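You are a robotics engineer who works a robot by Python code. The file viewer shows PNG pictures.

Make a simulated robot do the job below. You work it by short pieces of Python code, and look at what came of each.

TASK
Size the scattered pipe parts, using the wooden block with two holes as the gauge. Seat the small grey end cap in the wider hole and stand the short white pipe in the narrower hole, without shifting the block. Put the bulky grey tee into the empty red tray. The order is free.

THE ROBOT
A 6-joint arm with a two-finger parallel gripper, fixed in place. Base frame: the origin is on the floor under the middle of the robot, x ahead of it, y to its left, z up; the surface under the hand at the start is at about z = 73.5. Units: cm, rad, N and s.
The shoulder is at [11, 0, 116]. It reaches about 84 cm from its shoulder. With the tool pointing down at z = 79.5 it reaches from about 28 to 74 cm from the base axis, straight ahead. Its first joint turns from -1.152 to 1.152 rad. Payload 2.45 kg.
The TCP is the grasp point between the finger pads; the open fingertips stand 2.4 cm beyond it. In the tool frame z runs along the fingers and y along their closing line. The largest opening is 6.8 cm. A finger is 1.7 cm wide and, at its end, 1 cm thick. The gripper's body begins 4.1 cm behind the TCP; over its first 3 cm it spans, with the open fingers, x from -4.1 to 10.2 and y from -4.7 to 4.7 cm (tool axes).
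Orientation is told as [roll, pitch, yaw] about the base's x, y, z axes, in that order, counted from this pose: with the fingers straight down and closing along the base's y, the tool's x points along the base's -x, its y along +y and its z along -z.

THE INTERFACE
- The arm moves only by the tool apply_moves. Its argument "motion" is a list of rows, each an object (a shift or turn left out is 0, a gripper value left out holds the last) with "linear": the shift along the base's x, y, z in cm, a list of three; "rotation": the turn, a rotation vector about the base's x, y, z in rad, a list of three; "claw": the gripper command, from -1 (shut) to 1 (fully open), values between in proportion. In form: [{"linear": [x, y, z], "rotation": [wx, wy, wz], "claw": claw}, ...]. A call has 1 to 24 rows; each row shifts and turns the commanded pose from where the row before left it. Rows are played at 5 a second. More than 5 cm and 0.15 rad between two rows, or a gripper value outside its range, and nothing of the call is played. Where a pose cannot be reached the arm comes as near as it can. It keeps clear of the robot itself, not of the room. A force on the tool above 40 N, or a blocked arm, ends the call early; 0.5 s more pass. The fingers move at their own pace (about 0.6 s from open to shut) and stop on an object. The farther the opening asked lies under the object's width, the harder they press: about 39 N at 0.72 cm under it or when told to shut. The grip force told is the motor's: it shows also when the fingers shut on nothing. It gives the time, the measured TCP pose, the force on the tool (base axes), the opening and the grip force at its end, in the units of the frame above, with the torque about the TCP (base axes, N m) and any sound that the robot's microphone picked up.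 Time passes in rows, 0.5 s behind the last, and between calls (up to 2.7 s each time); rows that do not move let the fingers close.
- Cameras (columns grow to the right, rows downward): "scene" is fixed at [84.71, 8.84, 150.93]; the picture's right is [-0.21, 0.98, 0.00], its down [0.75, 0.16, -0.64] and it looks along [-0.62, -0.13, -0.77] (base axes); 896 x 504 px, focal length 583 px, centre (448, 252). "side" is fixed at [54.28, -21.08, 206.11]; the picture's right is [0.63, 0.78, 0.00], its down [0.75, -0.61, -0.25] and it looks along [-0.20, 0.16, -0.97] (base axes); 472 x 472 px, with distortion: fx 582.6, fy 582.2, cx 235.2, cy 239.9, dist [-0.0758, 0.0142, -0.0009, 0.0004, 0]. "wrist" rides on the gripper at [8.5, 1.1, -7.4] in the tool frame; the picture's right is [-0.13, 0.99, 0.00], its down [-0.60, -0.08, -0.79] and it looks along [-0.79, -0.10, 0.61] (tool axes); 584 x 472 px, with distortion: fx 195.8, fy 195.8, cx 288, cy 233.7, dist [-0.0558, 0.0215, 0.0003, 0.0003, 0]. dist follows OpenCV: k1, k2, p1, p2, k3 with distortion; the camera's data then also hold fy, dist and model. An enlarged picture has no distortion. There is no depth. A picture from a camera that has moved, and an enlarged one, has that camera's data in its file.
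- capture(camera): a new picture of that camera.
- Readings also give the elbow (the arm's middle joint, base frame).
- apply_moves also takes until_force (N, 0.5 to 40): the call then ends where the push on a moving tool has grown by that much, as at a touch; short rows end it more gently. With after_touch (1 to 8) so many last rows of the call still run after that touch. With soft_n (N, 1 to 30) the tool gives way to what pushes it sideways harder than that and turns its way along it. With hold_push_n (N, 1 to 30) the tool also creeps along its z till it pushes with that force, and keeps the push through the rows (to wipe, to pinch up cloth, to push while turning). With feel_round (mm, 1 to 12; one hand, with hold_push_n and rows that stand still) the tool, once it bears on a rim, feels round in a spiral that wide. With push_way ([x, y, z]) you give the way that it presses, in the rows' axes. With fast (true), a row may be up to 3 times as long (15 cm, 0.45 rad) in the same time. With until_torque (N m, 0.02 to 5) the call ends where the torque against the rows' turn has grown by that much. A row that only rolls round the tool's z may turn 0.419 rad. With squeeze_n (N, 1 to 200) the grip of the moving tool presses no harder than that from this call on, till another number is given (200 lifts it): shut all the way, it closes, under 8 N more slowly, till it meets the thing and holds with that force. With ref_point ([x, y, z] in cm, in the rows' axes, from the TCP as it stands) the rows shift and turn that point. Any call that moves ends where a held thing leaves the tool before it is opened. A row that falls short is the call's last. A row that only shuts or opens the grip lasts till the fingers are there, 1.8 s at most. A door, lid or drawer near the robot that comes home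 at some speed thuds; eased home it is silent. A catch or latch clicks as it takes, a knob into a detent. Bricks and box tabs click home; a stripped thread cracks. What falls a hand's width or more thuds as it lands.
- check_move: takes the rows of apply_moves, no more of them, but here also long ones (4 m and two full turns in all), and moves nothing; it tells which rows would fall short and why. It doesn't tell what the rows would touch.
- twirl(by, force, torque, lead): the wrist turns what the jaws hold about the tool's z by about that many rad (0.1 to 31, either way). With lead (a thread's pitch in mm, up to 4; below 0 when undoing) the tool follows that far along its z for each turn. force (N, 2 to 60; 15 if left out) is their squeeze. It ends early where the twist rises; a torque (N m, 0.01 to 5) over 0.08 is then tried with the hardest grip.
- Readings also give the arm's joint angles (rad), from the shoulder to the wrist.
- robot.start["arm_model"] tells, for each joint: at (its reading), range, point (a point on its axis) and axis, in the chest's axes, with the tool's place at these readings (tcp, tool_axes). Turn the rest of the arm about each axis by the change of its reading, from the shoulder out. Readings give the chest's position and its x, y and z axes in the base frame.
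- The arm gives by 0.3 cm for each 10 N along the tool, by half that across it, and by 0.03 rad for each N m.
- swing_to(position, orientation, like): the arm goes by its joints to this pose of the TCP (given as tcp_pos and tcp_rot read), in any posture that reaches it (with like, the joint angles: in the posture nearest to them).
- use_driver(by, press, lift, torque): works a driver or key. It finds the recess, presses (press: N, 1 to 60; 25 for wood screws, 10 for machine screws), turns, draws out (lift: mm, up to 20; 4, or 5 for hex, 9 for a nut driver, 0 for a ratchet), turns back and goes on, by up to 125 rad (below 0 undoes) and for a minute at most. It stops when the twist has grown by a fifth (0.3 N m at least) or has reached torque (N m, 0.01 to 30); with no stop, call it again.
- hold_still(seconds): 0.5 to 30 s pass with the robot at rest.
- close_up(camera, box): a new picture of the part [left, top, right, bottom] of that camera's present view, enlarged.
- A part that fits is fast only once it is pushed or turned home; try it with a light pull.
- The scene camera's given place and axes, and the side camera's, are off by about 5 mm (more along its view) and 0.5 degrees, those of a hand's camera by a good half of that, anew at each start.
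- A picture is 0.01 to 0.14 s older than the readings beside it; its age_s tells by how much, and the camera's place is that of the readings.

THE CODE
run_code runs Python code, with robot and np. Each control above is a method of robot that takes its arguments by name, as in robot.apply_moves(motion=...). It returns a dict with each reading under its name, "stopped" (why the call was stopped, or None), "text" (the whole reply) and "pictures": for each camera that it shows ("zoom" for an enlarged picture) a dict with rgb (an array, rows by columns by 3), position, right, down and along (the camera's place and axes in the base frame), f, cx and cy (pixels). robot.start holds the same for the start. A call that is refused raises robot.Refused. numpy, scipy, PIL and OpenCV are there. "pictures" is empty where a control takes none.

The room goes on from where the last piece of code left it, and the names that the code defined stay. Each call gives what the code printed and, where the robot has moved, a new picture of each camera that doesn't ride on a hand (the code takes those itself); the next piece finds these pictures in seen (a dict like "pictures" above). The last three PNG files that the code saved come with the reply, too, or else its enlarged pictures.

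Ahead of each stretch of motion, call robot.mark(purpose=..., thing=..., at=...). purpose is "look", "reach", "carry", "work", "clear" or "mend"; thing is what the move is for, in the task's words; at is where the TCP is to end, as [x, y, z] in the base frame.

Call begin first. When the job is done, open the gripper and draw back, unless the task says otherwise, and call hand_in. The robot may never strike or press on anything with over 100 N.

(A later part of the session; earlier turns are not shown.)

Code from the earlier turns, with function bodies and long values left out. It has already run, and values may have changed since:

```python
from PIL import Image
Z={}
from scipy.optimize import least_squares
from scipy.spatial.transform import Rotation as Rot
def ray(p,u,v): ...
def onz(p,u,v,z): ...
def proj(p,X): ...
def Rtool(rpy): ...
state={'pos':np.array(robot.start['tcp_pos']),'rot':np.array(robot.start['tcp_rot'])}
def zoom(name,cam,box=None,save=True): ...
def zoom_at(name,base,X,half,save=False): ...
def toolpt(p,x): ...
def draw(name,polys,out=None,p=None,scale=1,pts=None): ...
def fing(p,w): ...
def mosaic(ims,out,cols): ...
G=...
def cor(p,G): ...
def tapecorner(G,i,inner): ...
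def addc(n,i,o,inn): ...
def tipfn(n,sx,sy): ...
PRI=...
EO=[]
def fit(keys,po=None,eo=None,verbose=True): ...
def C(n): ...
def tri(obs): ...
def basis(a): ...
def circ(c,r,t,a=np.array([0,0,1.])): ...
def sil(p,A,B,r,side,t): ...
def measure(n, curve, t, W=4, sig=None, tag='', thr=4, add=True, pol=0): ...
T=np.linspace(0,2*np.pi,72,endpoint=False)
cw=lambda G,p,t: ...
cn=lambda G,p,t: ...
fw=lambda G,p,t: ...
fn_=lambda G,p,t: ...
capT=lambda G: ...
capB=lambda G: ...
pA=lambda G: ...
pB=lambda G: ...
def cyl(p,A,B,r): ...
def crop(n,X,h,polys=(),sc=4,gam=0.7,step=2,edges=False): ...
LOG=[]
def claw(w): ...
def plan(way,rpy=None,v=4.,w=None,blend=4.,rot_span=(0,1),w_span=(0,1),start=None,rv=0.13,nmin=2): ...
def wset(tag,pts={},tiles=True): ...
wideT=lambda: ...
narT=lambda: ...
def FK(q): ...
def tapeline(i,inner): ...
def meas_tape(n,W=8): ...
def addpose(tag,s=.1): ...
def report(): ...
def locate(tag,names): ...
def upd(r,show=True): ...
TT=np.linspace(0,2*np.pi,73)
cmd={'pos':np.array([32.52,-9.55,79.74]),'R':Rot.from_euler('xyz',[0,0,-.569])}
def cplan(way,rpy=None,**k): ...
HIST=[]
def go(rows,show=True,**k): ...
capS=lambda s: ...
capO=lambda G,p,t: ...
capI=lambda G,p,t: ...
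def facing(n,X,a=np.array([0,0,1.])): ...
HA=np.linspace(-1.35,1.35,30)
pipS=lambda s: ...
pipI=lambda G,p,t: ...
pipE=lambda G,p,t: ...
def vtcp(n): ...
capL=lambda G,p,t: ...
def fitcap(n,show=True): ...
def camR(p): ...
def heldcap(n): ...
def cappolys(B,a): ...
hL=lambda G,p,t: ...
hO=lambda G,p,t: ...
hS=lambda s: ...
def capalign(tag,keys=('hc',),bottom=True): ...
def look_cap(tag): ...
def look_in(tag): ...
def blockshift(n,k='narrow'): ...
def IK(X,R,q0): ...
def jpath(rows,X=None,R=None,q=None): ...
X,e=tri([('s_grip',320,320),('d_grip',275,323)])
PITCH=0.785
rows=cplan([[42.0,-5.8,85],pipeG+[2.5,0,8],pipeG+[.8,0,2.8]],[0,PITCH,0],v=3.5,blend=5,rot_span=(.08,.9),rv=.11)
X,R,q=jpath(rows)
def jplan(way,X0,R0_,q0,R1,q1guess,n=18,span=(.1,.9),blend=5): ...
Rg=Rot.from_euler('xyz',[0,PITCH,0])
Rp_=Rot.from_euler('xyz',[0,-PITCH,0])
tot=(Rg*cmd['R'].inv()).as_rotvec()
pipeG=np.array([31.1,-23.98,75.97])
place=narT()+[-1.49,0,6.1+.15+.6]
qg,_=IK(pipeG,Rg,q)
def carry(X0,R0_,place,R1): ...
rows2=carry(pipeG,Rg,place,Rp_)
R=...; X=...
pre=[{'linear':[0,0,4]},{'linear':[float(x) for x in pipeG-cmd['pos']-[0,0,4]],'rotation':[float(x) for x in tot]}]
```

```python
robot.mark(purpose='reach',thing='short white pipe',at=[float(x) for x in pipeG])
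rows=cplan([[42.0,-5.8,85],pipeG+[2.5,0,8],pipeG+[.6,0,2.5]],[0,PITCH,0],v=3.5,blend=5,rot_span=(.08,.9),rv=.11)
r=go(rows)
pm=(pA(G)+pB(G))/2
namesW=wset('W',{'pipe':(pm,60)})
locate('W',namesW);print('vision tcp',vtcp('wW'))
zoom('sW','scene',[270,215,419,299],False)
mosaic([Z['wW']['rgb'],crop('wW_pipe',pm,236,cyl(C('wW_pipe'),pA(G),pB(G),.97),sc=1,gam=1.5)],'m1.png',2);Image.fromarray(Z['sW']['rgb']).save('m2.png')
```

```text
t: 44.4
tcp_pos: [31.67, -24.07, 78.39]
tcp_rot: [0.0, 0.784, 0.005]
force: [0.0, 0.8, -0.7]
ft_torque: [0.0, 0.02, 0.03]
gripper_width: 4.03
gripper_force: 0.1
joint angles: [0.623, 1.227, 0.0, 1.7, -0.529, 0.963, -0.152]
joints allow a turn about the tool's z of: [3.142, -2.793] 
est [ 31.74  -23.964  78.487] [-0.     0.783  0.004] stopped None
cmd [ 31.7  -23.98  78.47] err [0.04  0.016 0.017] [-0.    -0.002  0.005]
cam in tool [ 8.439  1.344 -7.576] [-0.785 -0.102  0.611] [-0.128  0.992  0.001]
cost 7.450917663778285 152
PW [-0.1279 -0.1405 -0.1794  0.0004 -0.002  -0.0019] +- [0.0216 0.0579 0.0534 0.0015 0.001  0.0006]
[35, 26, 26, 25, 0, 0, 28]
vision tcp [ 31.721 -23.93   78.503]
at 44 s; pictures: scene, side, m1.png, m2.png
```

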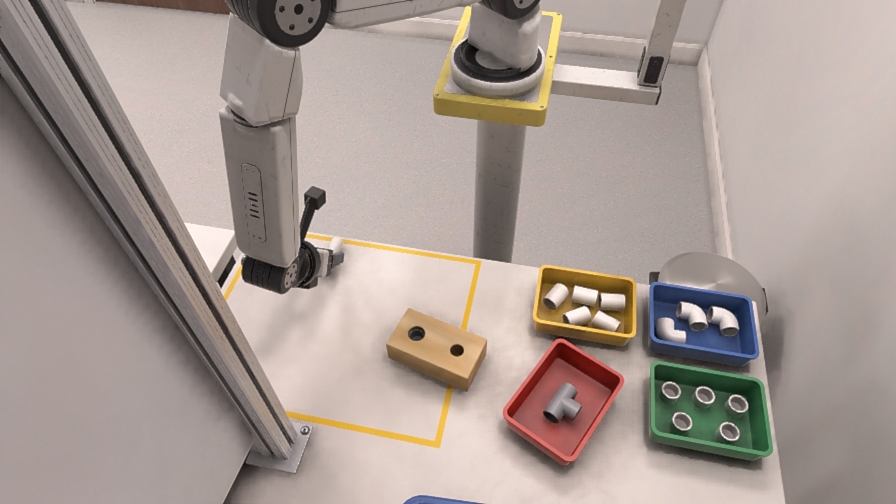

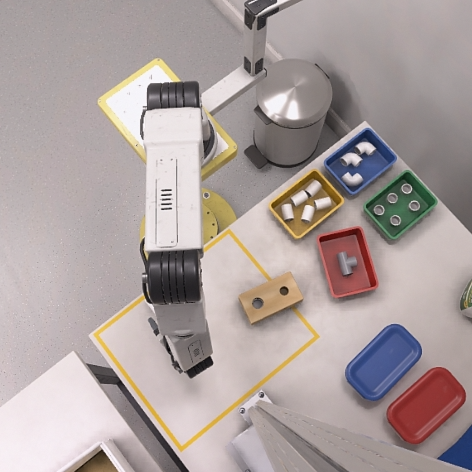

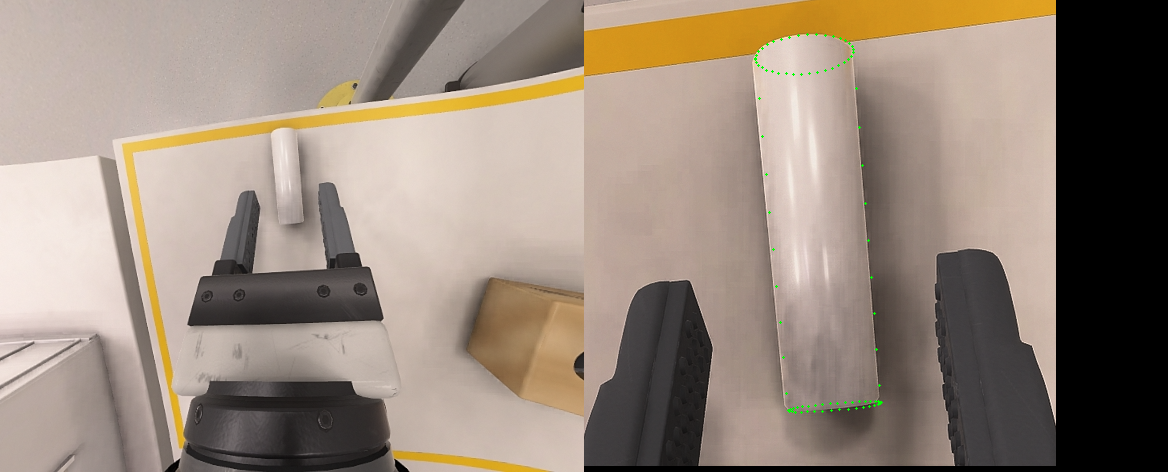

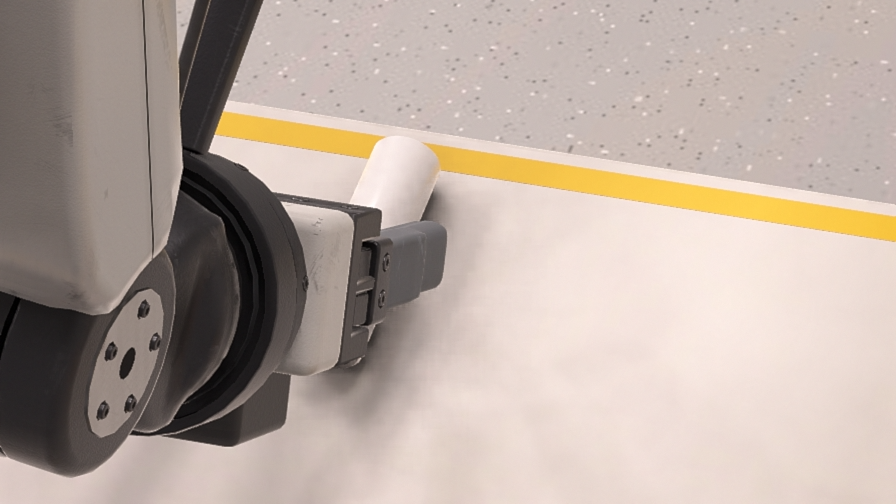

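```python
pipeG=np.array([31.1,-24.0,75.92])
r=go(cplan([pipeG],v=1.0),until_force=8)
namesX=wset('X',{'pipe':(pm,70)})
locate('X',namesX);print('vision tcp',vtcp('wX'))
if r['stopped'] is None and abs(vtcp('wX')[2]-75.92)<.15:
    r=go([{'claw':-1}],squeeze_n=38)
    namesY=wset('Y',{'pipe':(pm,70)})
    locate('Y',namesY);print('vision tcp',vtcp('wY'))
    zoom('sY','scene',[270,215,419,299],False)
    mosaic([crop(n,pm,236,cyl(C(n),pA(G),pB(G),.97),sc=1,gam=1.2) for n in['wX_pipe','wY_pipe']],'m1.png',2);Image.fromarray(Z['sY']['rgb']).save('m2.png')
```

```text
t: 45.9
tcp_pos: [31.05, -23.95, 75.91]
tcp_rot: [0.0, 0.784, 0.005]
force: [-0.3, 0.1, 0.0]
ft_torque: [0.05, -0.03, 0.01]
gripper_width: 4.03
gripper_force: 0.0
joint angles: [0.634, 1.299, 0.0, 1.658, -0.548, 0.937, -0.136]
joints allow a turn about the tool's z of: [3.142, -2.793] 
est [ 31.079 -23.969  75.981] [0.    0.784 0.004] stopped None
cmd [ 31.1  -24.    75.92] err [-0.021  0.031  0.061] [ 0.    -0.001  0.004]
cam in tool [ 8.496  1.202 -7.541] [-0.787 -0.102  0.609] [-0.13   0.992 -0.001]
cost 2.6936480890081684 155
PX [-0.0518 -0.0989 -0.2035  0.001   0.0002  0.0012] +- [0.0177 0.0534 0.0415 0.0015 0.0009 0.0007]
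[36, 26, 26, 25, 0, 0, 30]
vision tcp [ 31.095 -24.045  75.991]
t: 46.4
tcp_pos: [31.04, -23.95, 75.91]
tcp_rot: [0.0, 0.784, 0.005]
force: [-0.4, 0.0, -0.4]
mean force: [0.02, -0.03, -0.2]
ft_torque: [0.04, 0.01, 0.02]
gripper_width: 1.89
gripper_force: 38.8
joint angles: [0.634, 1.299, 0.0, 1.658, -0.548, 0.937, -0.136]
joints allow a turn about the tool's z of: [3.142, -2.793] 
est [ 31.076 -23.969  75.981] [0.    0.784 0.004] stopped None
cmd [ 31.1  -24.    75.92] err [-0.024  0.031  0.061] [ 0.    -0.001  0.004]
cam in tool [ 8.495  1.202 -7.543] [-0.787 -0.102  0.609] [-0.13   0.992 -0.002]
cost 2.8858569586285547 155
PY [-0.0522 -0.1014 -0.2081  0.0011  0.0003  0.0012] +- [0.0177 0.0535 0.0415 0.0015 0.0009 0.0007]
[36, 26, 26, 25, 0, 0, 30]
vision tcp [ 31.096 -24.047  75.986]
at 46 s; pictures: scene, side, m1.png, m2.png
```

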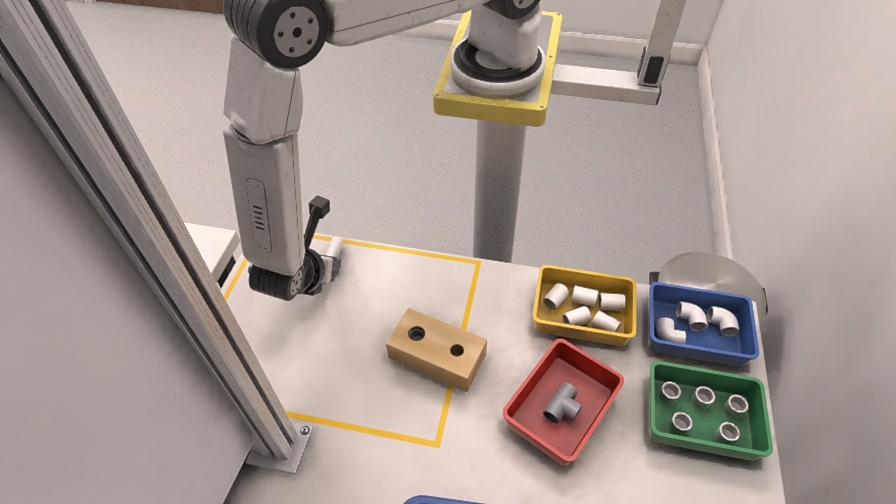

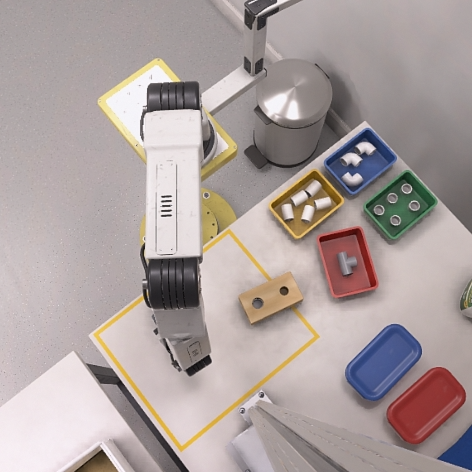

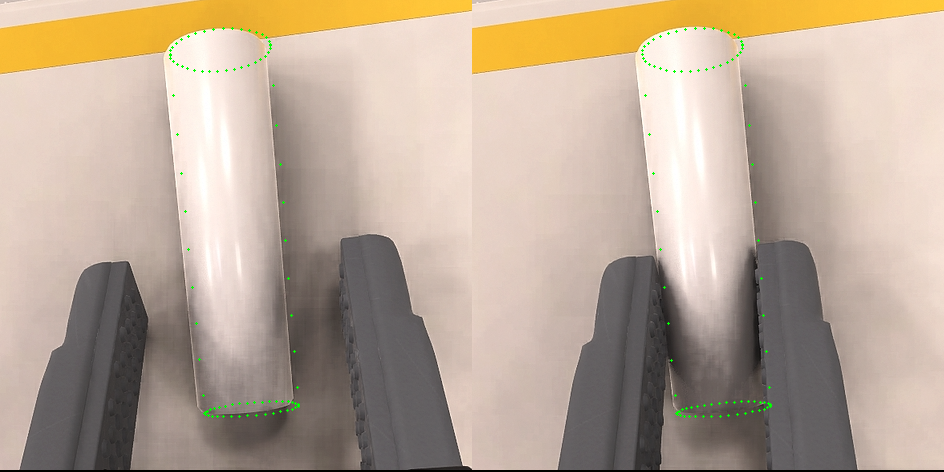

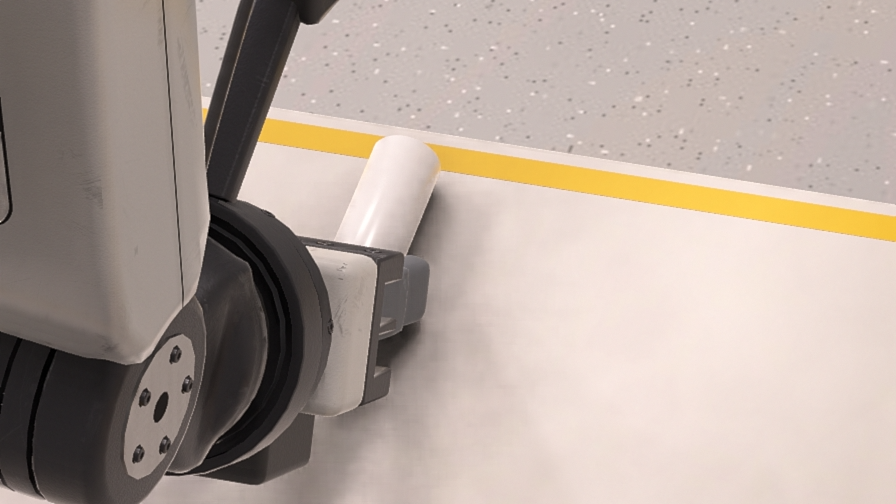

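```python
ZTOP=77.71
place=np.r_[G['narrow'][:2],ZTOP]+[-1.5,0,6.1+.7]
Rp_=Rot.from_rotvec([0,-np.pi/2,0])*cmd['R']
qg=np.array(LOG[-1]['joint angles'])
rows2=carry(cmd['pos'].copy(),cmd['R'],place,Rp_)
ck=robot.check_move(motion=rows2+[{'linear':[0,0,-3.7]}])['text'];print(len(rows2),ck)
if ck.startswith('every'):
    robot.mark(purpose='carry',thing='short white pipe',at=[float(x) for x in place-[0,0,3.7]])
    r=go(rows2)
    EO[:]=[]
    def shots(tag):
        names=wset(tag,{'wide':(wideT(),40),'nar':(narT()+[0,0,.7],40),'pipe':(narT()+[0,0,3.5],75)})
        zoom('s'+tag,'scene',[375,288,524,372],False);zoom('d'+tag,'side',[240,250,320,330],False);return names
    namesa=shots('a')
    mosaic([Z['wa']['rgb'],Z['wa_pipe']['rgb']],'m1.png',2);mosaic([Z['sa']['rgb'],Z['da']['rgb']],'m2.png',2)
```

```text
21 every row is in reach
t: 51.1
tcp_pos: [42.06, 0.74, 84.59]
tcp_rot: [-0.004, -0.789, 0.001]
force: [0.0, -0.5, -0.4]
ft_torque: [0.0, 0.0, 0.0]
gripper_width: 1.89
gripper_force: 39.2
joint angles: [-0.04, 1.028, 0.0, 2.496, 0.033, -1.171, 0.014]
joints allow a turn about the tool's z of: [2.967, -2.967] 
est [42.042  0.711 84.553] [-0.004 -0.789  0.002] stopped None
cmd [42.064  0.648 84.51 ] err [-0.022  0.063  0.043] [-0.003 -0.003 -0.001]
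cam in tool [ 8.348  1.149 -7.456] [-0.786 -0.101  0.61 ] [-0.129  0.992 -0.002]
at 51 s; pictures: scene, side, m1.png, m2.png
```

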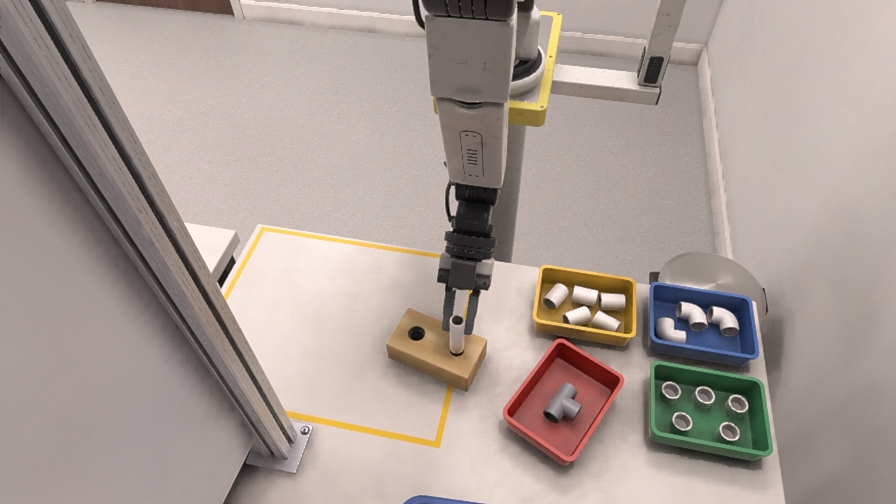

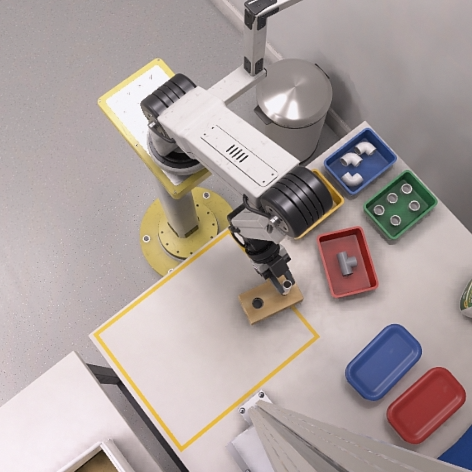

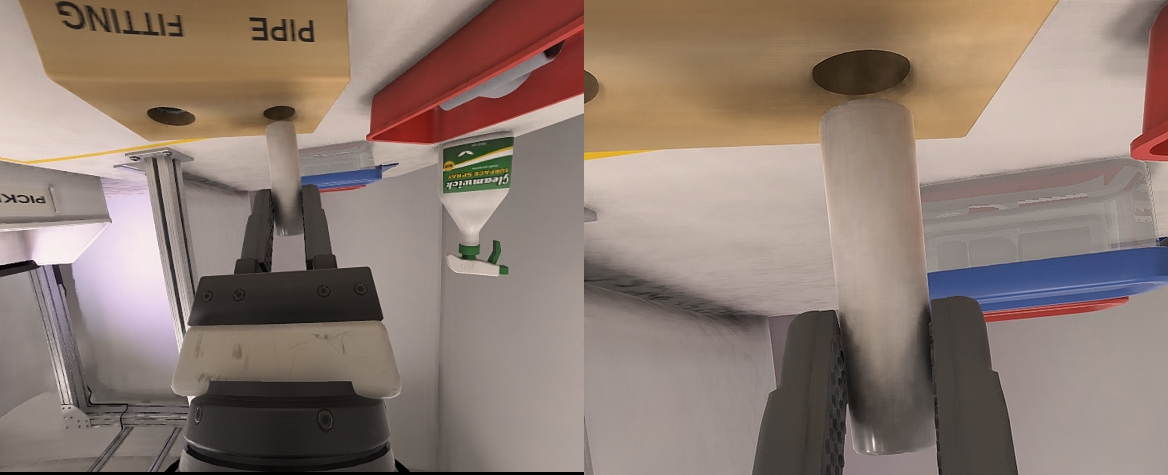

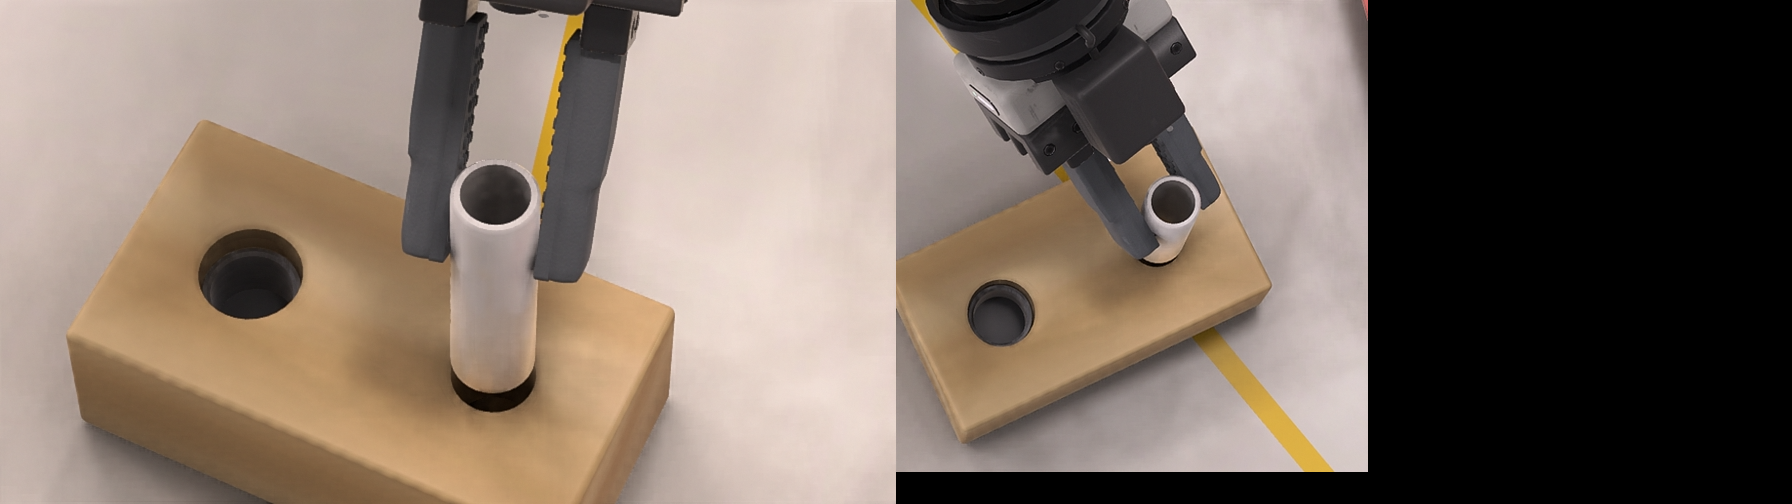

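```python
G['hp']=np.r_[narT()+[0,0,.9],0,0];G['ps']=np.array([7.05,.97,.78,.05]);PRI['ps']=(G['ps'].copy(),np.array([.05,.02,.02,.01]))
hax=lambda G:np.r_[G['hp'][3:],1]/np.linalg.norm(np.r_[G['hp'][3:],1])
qB=lambda G:G['hp'][:3];qT=lambda G:G['hp'][:3]+hax(G)*G['ps'][0]
qL=lambda G,p,t:circ(qB(G)+hax(G)*G['ps'][3],G['ps'][1],t,hax(G))
qI=lambda G,p,t:circ(qT(G),G['ps'][2],t,hax(G))
qS=lambda s:(lambda G,p,t:sil(p,qB(G),qT(G),G['ps'][1],s,t))
def pipealign(tag,keys=('hp',),low=True,tmin=.05):
    EO[:]=[]
    w,ww,wp,s,d=f'w{tag}_nar',f'w{tag}_wide',f'w{tag}_pipe','s'+tag,'d'+tag
    addpose(tag,.15)
    for W in(20,8,3):
        for n in[f'w{tag}_t0',f'w{tag}_t3',ww]:meas_tape(n,W)
        measure(ww,cw,facing(ww,wideT())+HA*1.3,W,tag='wide');measure(w,cn,facing(w,narT())+HA*1.05,W,tag='narrow')
        if W==3:measure(ww,cw,T,W,tag='wide')
        fit(['P'+tag],po=[],verbose=False)
    for W in(8,4,3):
        measure(s,qI,T,W,tag='qI');measure(d,qI,T,min(W,4),tag='qI')
        for k in(-1,1):
            measure(s,qS(k),np.linspace(tmin,.55,25),W,tag=f'qS{k}',thr=3)
            measure(w,qS(k),np.linspace(tmin,.55,25),W,tag=f'qS{k}',thr=3)
        if low:
            measure(s,qL,facing(s,qB(G))+HA*.8,W,tag='qL');measure(w,qL,facing(w,qB(G))+HA*.8,W,tag='qL')
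        fit(list(keys)+['P'+tag],po=[],verbose=W==3)
    print('pipe end - hole',qB(G)-np.r_[G['narrow'][:2],ZTOP],'tilt',G['hp'][3:])
    measure(s,cw,T,3,tag='wide');measure(d,cw,T,3,tag='wide');measure(s,cn,facing(s,narT())+HA,3,tag='narrow');report()
    mosaic([crop(n,qB(G)+[0,0,z],h,[qL(G,0,TT),qI(G,0,TT),cn(G,0,TT)],sc=sc,edges=True) for n,z,h,sc in[(w,.7,140,2),(s,3,140,2),(d,3,70,4)]],'m1.png',3)
pipealign('a',('hp','ps'))
```

```text
cost 47.605335599031584 438
hp [43.5788  0.6395 78.4008 -0.0021  0.0098] +- [0.0064 0.0042 0.0109 0.0019 0.0011]
ps [7.0179 0.9938 0.7823 0.0513] +- [0.0213 0.002  0.004  0.0098]
Pa [ 0.0153 -0.0063 -0.1693 -0.0008 -0.0054  0.001 ] +- [0.0165 0.0068 0.0083 0.0008 0.0004 0.0017]
pipe end - hole [ 0.015 -0.008  0.691] tilt [-0.002  0.01 ]
wa_t0 tape20:0.1/0.1 tape21:0.1/0.1
wa_t3 tape20:0.2/0.0 tape21:0.0/0.1
wa_wide tape20:0.2/0.1 tape21:0.5/0.1 wide:0.2/1.5
wa_nar narrow:-0.4/1.2 qS-1:-0.0/1.0 qS1:0.9/1.1 qL:0.1/1.5
sa qI:0.1/0.1 qS-1:0.2/0.3 qS1:-0.1/0.2 qL:0.0/0.1 wide:0.1/0.1 narrow:0.1/0.1
da qI:-0.1/0.1 wide:-0.0/0.2
at 51 s; pictures: m1.png
```

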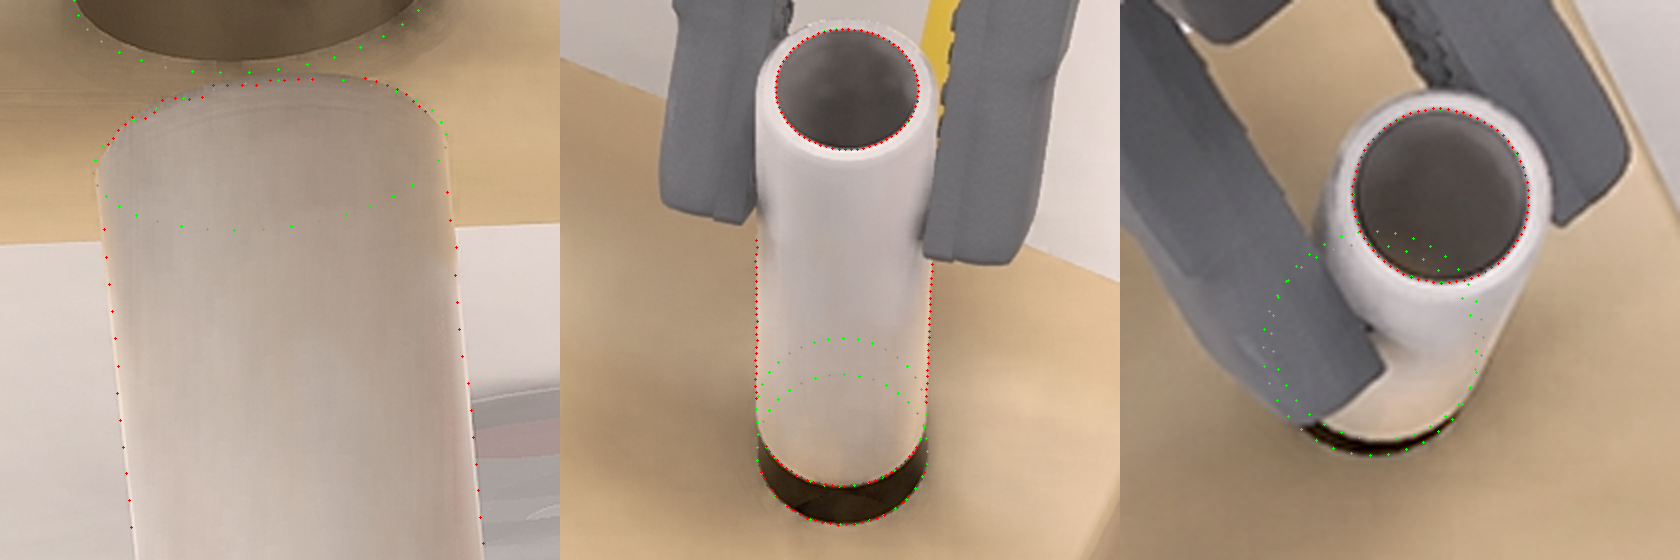

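```python
G['cf']=np.array([.15,.15]);PRI['cf']=(G['cf'].copy(),np.array([.05,.02]))
tw=lambda G,p,t:circ(np.r_[G['wide'][:2],G['zb']+G['cf'][1]],G['wide'][2]+G['cf'][0],t)
tn=lambda G,p,t:circ(np.r_[G['narrow'][:2],G['zb']+G['cf'][1]],G['narrow'][2]+G['cf'][0],t)
def pipealign(tag,keys=('hp',),low=True,tmin=.05,far=False):
    EO[:]=[]
    w,ww,wp,s,d=f'w{tag}_nar',f'w{tag}_wide',f'w{tag}_pipe','s'+tag,'d'+tag
    addpose(tag,.15)
    for W in(20,8,3):
        for n in[f'w{tag}_t0',f'w{tag}_t3',ww]:meas_tape(n,W)
        measure(ww,tw,facing(ww,wideT())+HA*.7,W,tag='tw');measure(w,tn,facing(w,narT())+HA*.7,W,tag='tn')
        measure(ww,cw,facing(ww,wideT())+np.pi+HA*1.15,W,tag='wide')
        if far:measure(w,cn,facing(w,narT())+np.pi+HA*1.15,min(W,8),tag='narrow')
        fit(['P'+tag]+(['cf'] if far else []),po=[],verbose=False)
    for W in(8,4,3):
        measure(s,qI,T,W,tag='qI');measure(d,qI,T,min(W,4),tag='qI')
        for k in(-1,1):
            measure(s,qS(k),np.linspace(tmin,.55,25),W,tag=f'qS{k}',thr=3)
            measure(w,qS(k),np.linspace(tmin,.55,25),W,tag=f'qS{k}',thr=3)
        if low:
            measure(s,qL,facing(s,qB(G))+HA*.8,W,tag='qL');measure(w,qL,facing(w,qB(G))+HA*.8,W,tag='qL')
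            measure(d,qL,facing(d,qB(G))+np.linspace(-.2,.9,15),2.5,tag='qL')
        fit(list(keys)+['P'+tag],po=[],verbose=W==3)
    print('pipe end - hole',qB(G)-np.r_[G['narrow'][:2],ZTOP],'tilt',G['hp'][3:],'vision tcp',vtcp('w'+tag))
    measure(s,cw,T,3,tag='wide');measure(d,cw,T,3,tag='wide');measure(s,cn,facing(s,narT())+HA,3,tag='narrow');report()
    mosaic([crop(n,qB(G)+[0,0,z],h,[qL(G,0,TT),qI(G,0,TT),cn(G,0,TT)],sc=sc,edges=True) for n,z,h,sc in[(w,0,140,2),(s,3,140,2),(d,3,70,4)]],'m1.png',3)
pipealign('a',('hp','ps','cf'),far=True)
```

```text
cost 29.72350508155586 521
hp [43.6101  0.643  78.4565 -0.006   0.0095] +- [0.0056 0.0035 0.0108 0.0018 0.001 ]
ps [6.9708 0.9942 0.7828 0.0532] +- [0.0214 0.0019 0.004  0.0098]
cf [0.1394 0.1502] +- [0.012  0.0073]
Pa [ 0.0474 -0.0016 -0.0968 -0.0007 -0.0013  0.0001] +- [0.0118 0.0059 0.0052 0.0006 0.0003 0.0014]
pipe end - hole [ 0.046 -0.005  0.746] tilt [-0.006  0.009] vision tcp [42.043  0.69  84.553]
wa_t0 tape20:0.1/0.1 tape21:0.1/0.1
wa_t3 tape20:0.1/0.0 tape21:0.1/0.1
wa_wide tape20:0.3/0.1 tape21:0.3/0.1 tw:0.1/0.1 wide:-0.0/0.2
wa_nar tn:-0.1/0.2 narrow:0.0/0.2 qS-1:-0.8/1.0 qS1:-0.1/0.9 qL:0.2/1.6
sa qI:0.0/0.1 qS-1:0.1/0.3 qS1:-0.2/0.2 qL:-0.0/0.1 wide:0.1/0.1 narrow:0.1/0.1
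da qI:-0.1/0.1 qL:0.1/0.1 wide:-0.0/0.2
at 51 s; pictures: m1.png
```

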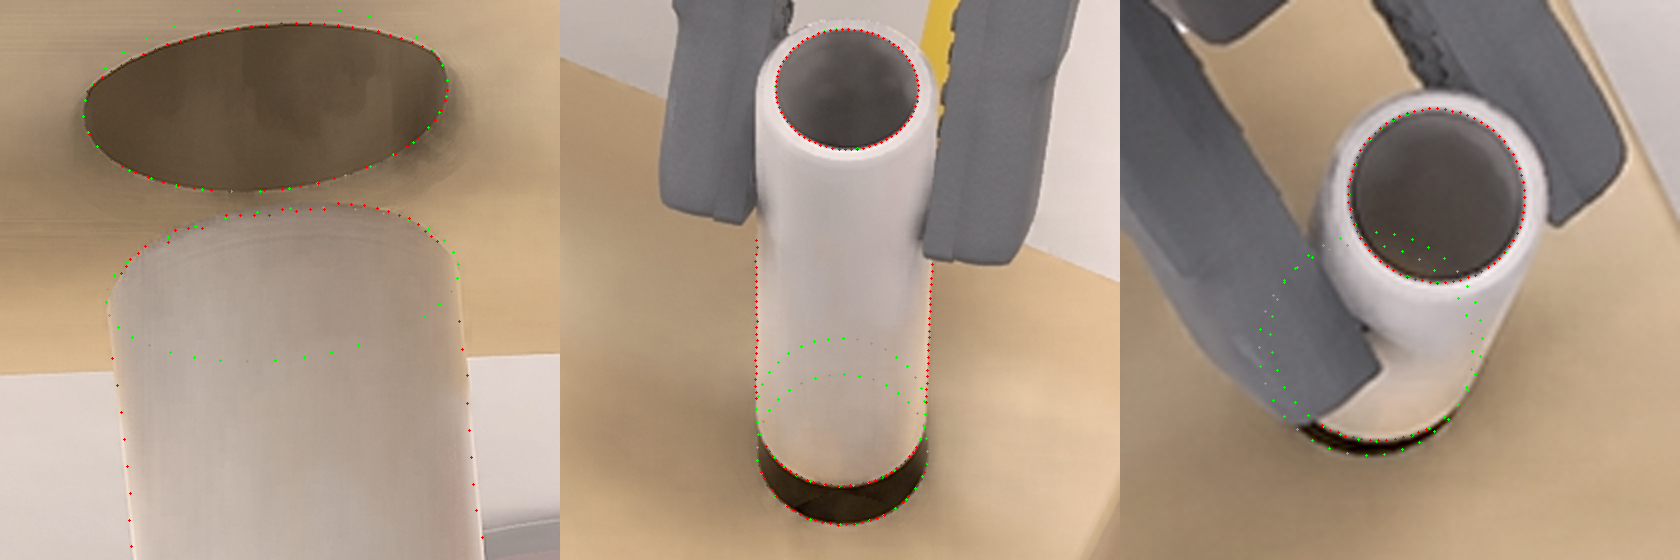

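```python
def about(shift,rv,ref):
    return np.array(shift)+ref-Rot.from_rotvec(rv).apply(ref)
ref=np.array([1.55,0,-6.1]);rv=np.array([.006,.003,0])
d=about([-.03,0.003,-.6],rv,ref);print(d)
r=go([{'linear':[float(x) for x in d/3],'rotation':[float(x) for x in rv/3]}]*3,until_force=6)
shots('b');G['hp'][2]-=.6
pipealign('b')
```

```text
[-0.012 -0.034 -0.595]
t: 52.0
tcp_pos: [42.01, 0.65, 84.03]
tcp_rot: [0.008, -0.788, -0.006]
force: [0.4, -0.5, -0.4]
ft_torque: [-0.01, 0.06, 0.0]
gripper_width: 1.89
gripper_force: 39.1
joint angles: [-0.031, 1.047, 0.0, 2.484, 0.021, -1.176, 0.019]
joints allow a turn about the tool's z of: [2.967, -2.967] 
est [42.035  0.625 84.037] [ 0.008 -0.787 -0.007] stopped None
cmd [42.052  0.614 83.915] err [-0.017  0.011  0.123] [-0.    -0.005 -0.001]
cam in tool [ 8.379  1.179 -7.401] [-0.786 -0.102  0.61 ] [-0.129  0.992  0.   ]
cost 20.95865007794865 488
hp [43.5373  0.6434 77.8857 -0.0029  0.0011] +- [0.0055 0.0037 0.0032 0.0013 0.001 ]
Pb [-0.0064  0.0194 -0.0629  0.0005 -0.0001  0.0001] +- [0.0125 0.0057 0.0056 0.0007 0.0004 0.0015]
pipe end - hole [-0.027 -0.004  0.176] tilt [-0.003  0.001] vision tcp [41.999  0.656 84.025]
wb_t0 tape20:0.1/0.2 tape21:0.1/0.1
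wb_t3 tape20:0.1/0.0 tape21:0.1/0.1
wb_wide tape20:0.2/0.1 tape21:0.3/0.1 tw:0.0/0.1 wide:-0.0/0.1
wb_nar tn:-0.0/0.1 qS-1:0.0/0.8 qS1:0.0/0.8 qL:-0.0/0.9
sb qI:-0.0/0.2 qS-1:0.1/0.2 qS1:-0.2/0.1 qL:0.1/0.1 wide:0.1/0.1 narrow:0.1/0.2
db qI:-0.1/0.5 qL:-0.3/0.2 wide:-0.0/0.2
at 52 s; pictures: scene, side, m1.png
```

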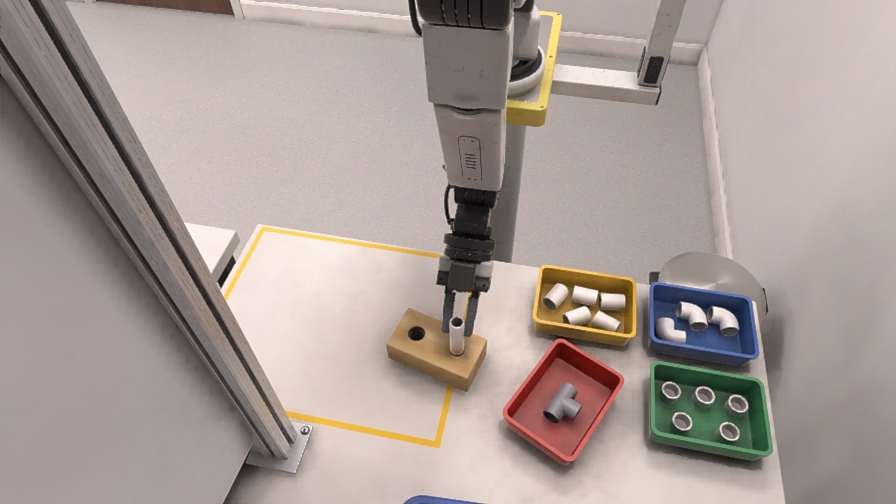

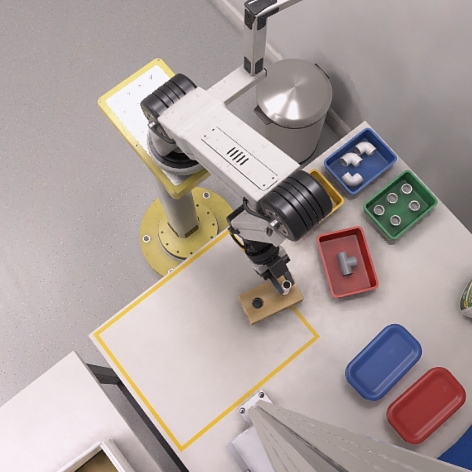

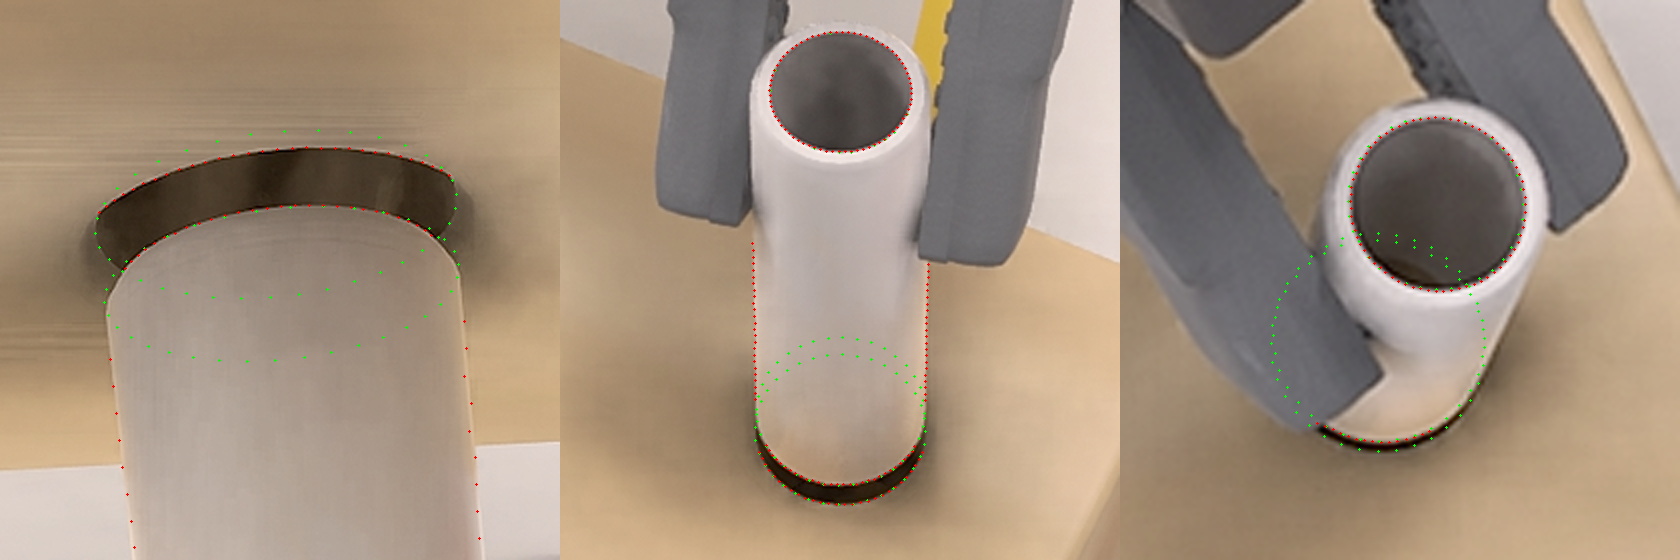

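```python
r=go([{'linear':[.022,.002,-.06]}]+[{'linear':[0,0,-.15]}]*6,until_force=6)
shots('c');G['hp'][2]+=state['pos'][2]-84.037
low=G['hp'][2]>77.65
pipealign('c',low=low,tmin=.05 if low else .2)
blockshift('sc','wide')
```

```text
t: 53.3
tcp_pos: [42.04, 0.51, 83.8]
tcp_rot: [0.008, -0.788, -0.006]
force: [0.0, 0.3, 0.7]
ft_torque: [0.0, 0.01, 0.0]
gripper_width: 1.89
gripper_force: 38.3
joint angles: [-0.026, 1.056, 0.0, 2.478, 0.016, -1.178, 0.017]
joints allow a turn about the tool's z of: [2.967, -2.967]
stopped in row 4: the force on the tool changed by as much as was asked; the commanded pose now lies on the row's line, as far along as the tool got 
est [42.05   0.535 83.798] [ 0.008 -0.787 -0.006] stopped stopped in row 4: the force on the tool changed by as much as was asked; the commanded pose now lies on the row's line, as far along as the tool got
cmd [42.05   0.535 83.798] err [0. 0. 0.] [0. 0. 0.]
cam in tool [ 8.387  1.185 -7.356] [-0.787 -0.102  0.608] [-0.129  0.992 -0.   ]
cost 13.06931962175713 411
hp [43.5114  0.5542 77.7448  0.004   0.0011] +- [0.0232 0.0057 0.0203 0.0039 0.0013]
Pc [-0.0434  0.0087  0.0073  0.0007  0.0016 -0.0005] +- [0.0128 0.007  0.0056 0.0007 0.0004 0.0016]
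pipe end - hole [-0.052 -0.093  0.035] tilt [0.004 0.001] vision tcp [42.002  0.569 83.839]
wc_t0 tape20:0.3/0.2 tape21:0.1/0.1
wc_t3 tape20:0.1/0.0 tape21:0.1/0.0
wc_wide tape20:0.2/0.1 tape21:0.3/0.1 tw:0.0/0.1 wide:0.0/0.1
wc_nar tn:-0.1/0.1 qS-1:0.1/0.7 qS1:-0.1/0.9
sc qI:0.1/0.1 qS-1:0.2/0.2 qS1:-0.2/0.8 wide:0.1/0.1 narrow:0.3/0.7
dc qI:-0.0/0.1 wide:-0.0/0.2
block shift at wide [-0.002 -0.001 -0.003]
at 53 s; pictures: scene, side, m1.png
```

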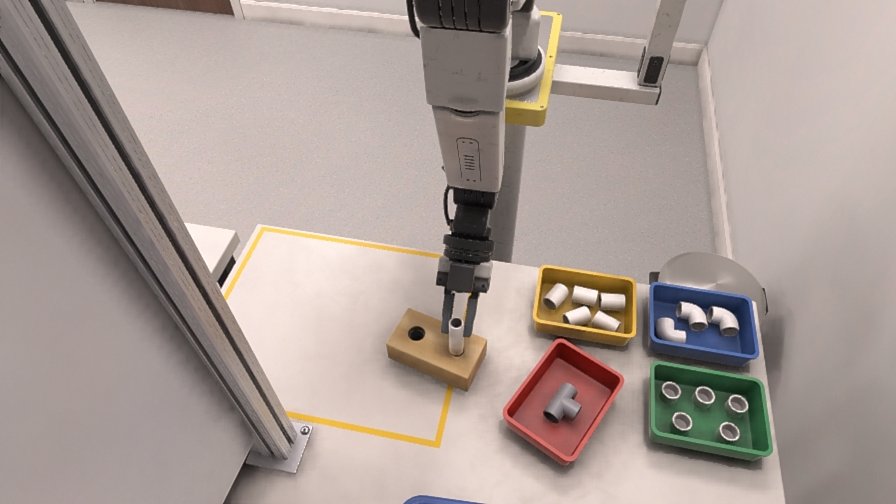

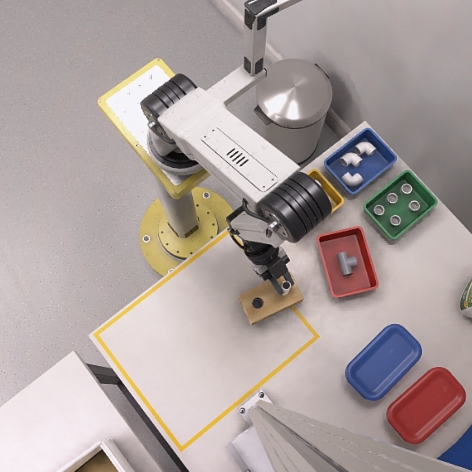

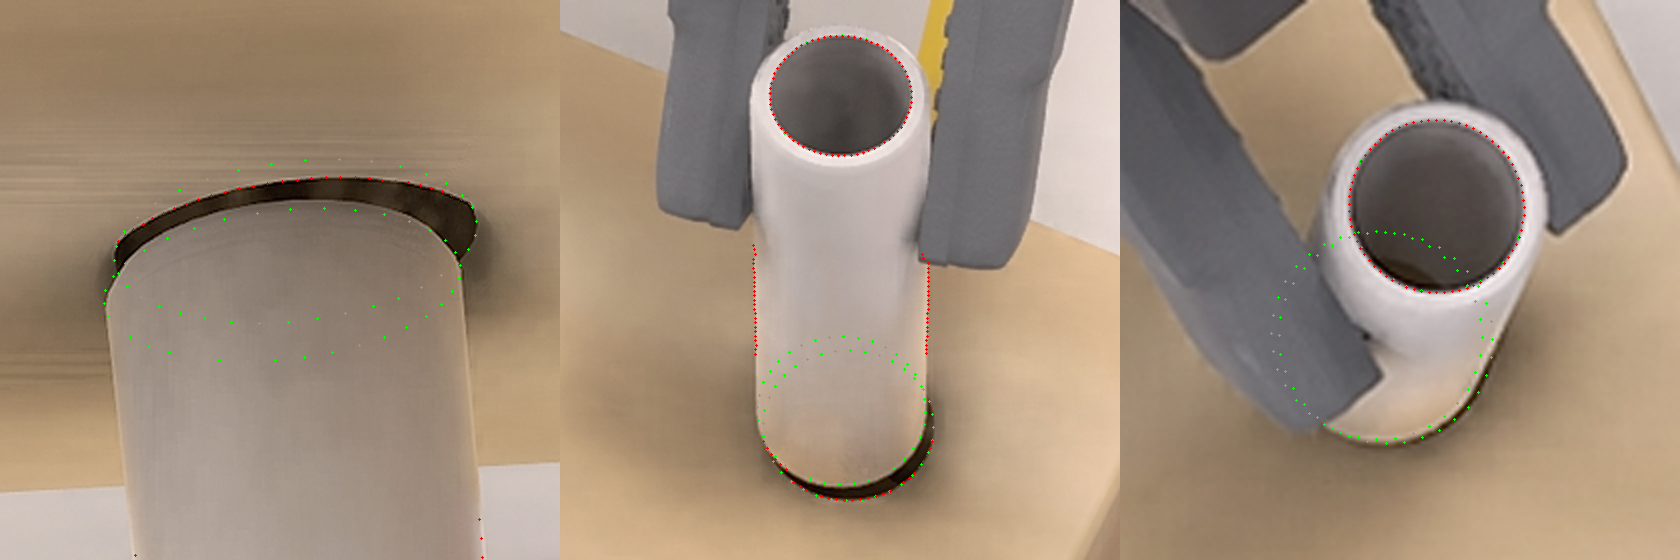

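```python
G['hp'][2]=77.70;G['hp'][0]=43.54;G['hp'][3]=-.002
pipealign('c',low=True,tmin=.1)
Rc=Rot.from_rotvec([.006,.003,0])*Rp_
print(IK(np.array([42.064,.648,84.51]),Rp_,LOG[-1]['joint angles'])[0],LOG[-3]['joint angles'])
print(IK(np.array([42.052,.614,83.915]),Rc,LOG[-1]['joint angles'])[0],LOG[-2]['joint angles'])
print(IK(np.array([42.074,.616,83.8]),Rc,LOG[-1]['joint angles'])[0],LOG[-1]['joint angles'])
```

```text
cost 21.540738768244104 489
hp [43.533   0.5546 77.7038 -0.0021  0.0009] +- [0.0054 0.004  0.0032 0.0013 0.0011]
Pc [-0.0489  0.0097  0.01    0.0009  0.0015 -0.0002] +- [0.0127 0.0057 0.0056 0.0007 0.0004 0.0015]
pipe end - hole [-0.031 -0.093 -0.006] tilt [-0.002  0.001] vision tcp [41.997  0.566 83.841]
wc_t0 tape20:0.3/0.2 tape21:0.1/0.1
wc_t3 tape20:0.1/0.0 tape21:0.1/0.0
wc_wide tape20:0.2/0.1 tape21:0.3/0.1 tw:0.0/0.1 wide:0.0/0.1
wc_nar tn:-0.0/0.1 qS-1:0.0/0.8 qS1:-0.1/0.8 qL:0.0/0.9
sc qI:-0.0/0.2 qS-1:0.2/0.2 qS1:-0.2/0.5 qL:0.0/0.1 wide:0.1/0.1 narrow:0.3/0.7
dc qI:-0.0/0.4 qL:-0.1/0.4 wide:-0.0/0.2
[-0.035  1.026  0.     2.494  0.027 -1.164  0.014] [-0.04, 1.028, 0.0, 2.496, 0.033, -1.171, 0.014]
[-0.029  1.049  0.     2.48   0.018 -1.17   0.018] [-0.031, 1.047, 0.0, 2.484, 0.021, -1.176, 0.019]
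[-0.029  1.053  0.     2.477  0.018 -1.171  0.018] [-0.026, 1.056, 0.0, 2.478, 0.016, -1.178, 0.017]
at 53 s; pictures: m1.png
```

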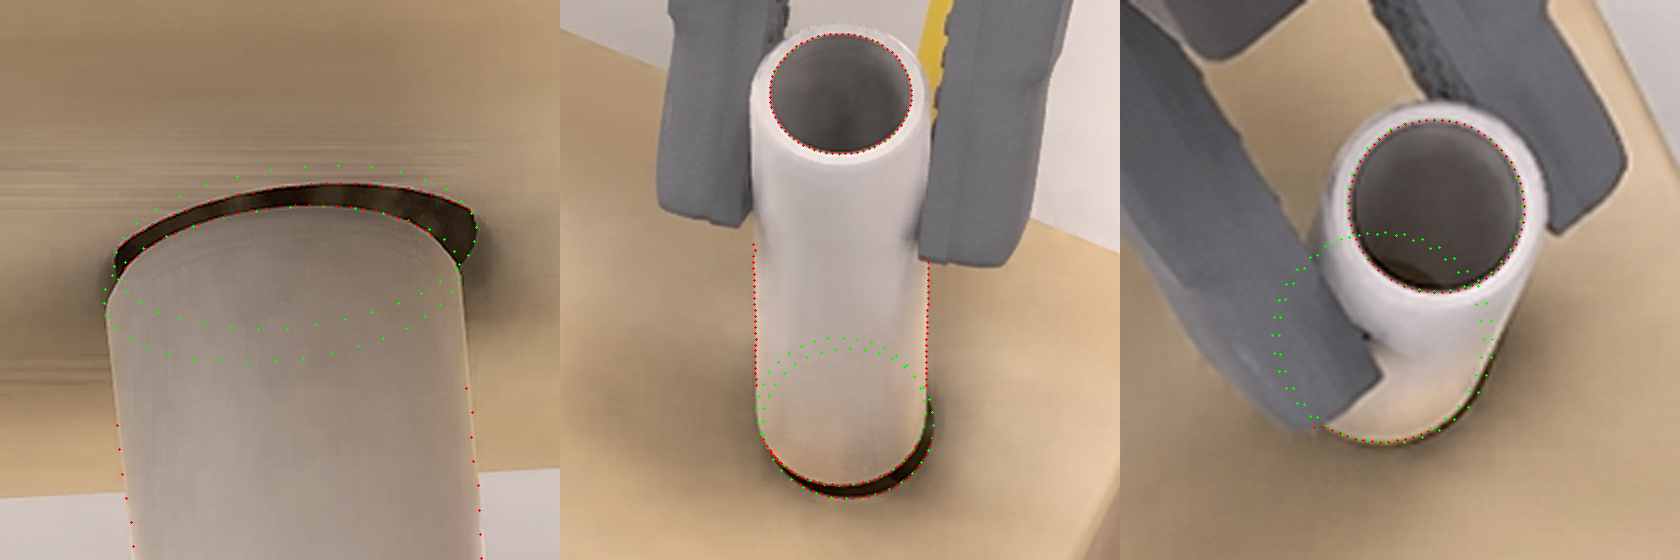

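```python
robot.mark(purpose='work',thing='short white pipe',at=[42.08,0.65,80.85])
r=go([{'linear':[.009,.027,-.015]}]*4)
def look_pipe(tag):
    z0=HIST[-2][1][2];shots(tag);G['hp'][:3]+=state['pos']-HIST[-2][1]
    low=G['hp'][2]>77.58
    blockshift('s'+tag,'wide')
    pipealign(tag,low=low,tmin=.1 if low else min(.45,(ZTOP-G['hp'][2])/7+.1))
look_pipe('e')
```

```text
t: 54.2
tcp_pos: [41.97, 0.82, 83.84]
tcp_rot: [0.006, -0.791, -0.005]
force: [1.5, -1.2, 3.8]
ft_torque: [-0.06, -0.03, -0.03]
gripper_width: 1.89
gripper_force: 38.5
joint angles: [-0.038, 1.058, 0.0, 2.48, 0.026, -1.183, 0.021]
joints allow a turn about the tool's z of: [2.967, -2.967] 
est [41.959  0.766 83.807] [ 0.006 -0.789 -0.005] stopped None
cmd [42.086  0.643 83.738] err [-0.127  0.123  0.069] [-0.001 -0.002 -0.   ]
cam in tool [ 8.425  1.103 -7.432] [-0.786 -0.103  0.61 ] [-0.129  0.992  0.001]
block shift at wide [-0.002 -0.    -0.003]
cost 21.80172882844426 488
hp [43.5059  0.7392 77.705  -0.0045  0.0025] +- [0.0055 0.004  0.0032 0.0013 0.0011]
Pe [ 0.0888  0.0656 -0.0115  0.0009  0.0001  0.0001] +- [0.0129 0.0055 0.0056 0.0007 0.0004 0.0015]
pipe end - hole [-0.058  0.092 -0.005] tilt [-0.005  0.002] vision tcp [41.963  0.767 83.837]
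we_t0 tape20:0.3/0.1 tape21:0.1/0.1
we_t3 tape20:0.1/0.1 tape21:0.2/0.0
we_wide tape20:0.2/0.1 tape21:0.3/0.1 tw:0.1/0.1 wide:-0.0/0.1
we_nar tn:-0.0/0.1 qS-1:0.0/0.8 qS1:-0.0/0.9 qL:0.0/0.9
se qI:-0.0/0.2 qS-1:0.1/0.2 qS1:-0.2/0.1 qL:0.1/0.1 wide:0.1/0.1 narrow:0.4/0.7
de qI:-0.1/0.4 qL:-0.3/0.3 wide:-0.0/0.2
at 54 s; pictures: scene, side, m1.png
```

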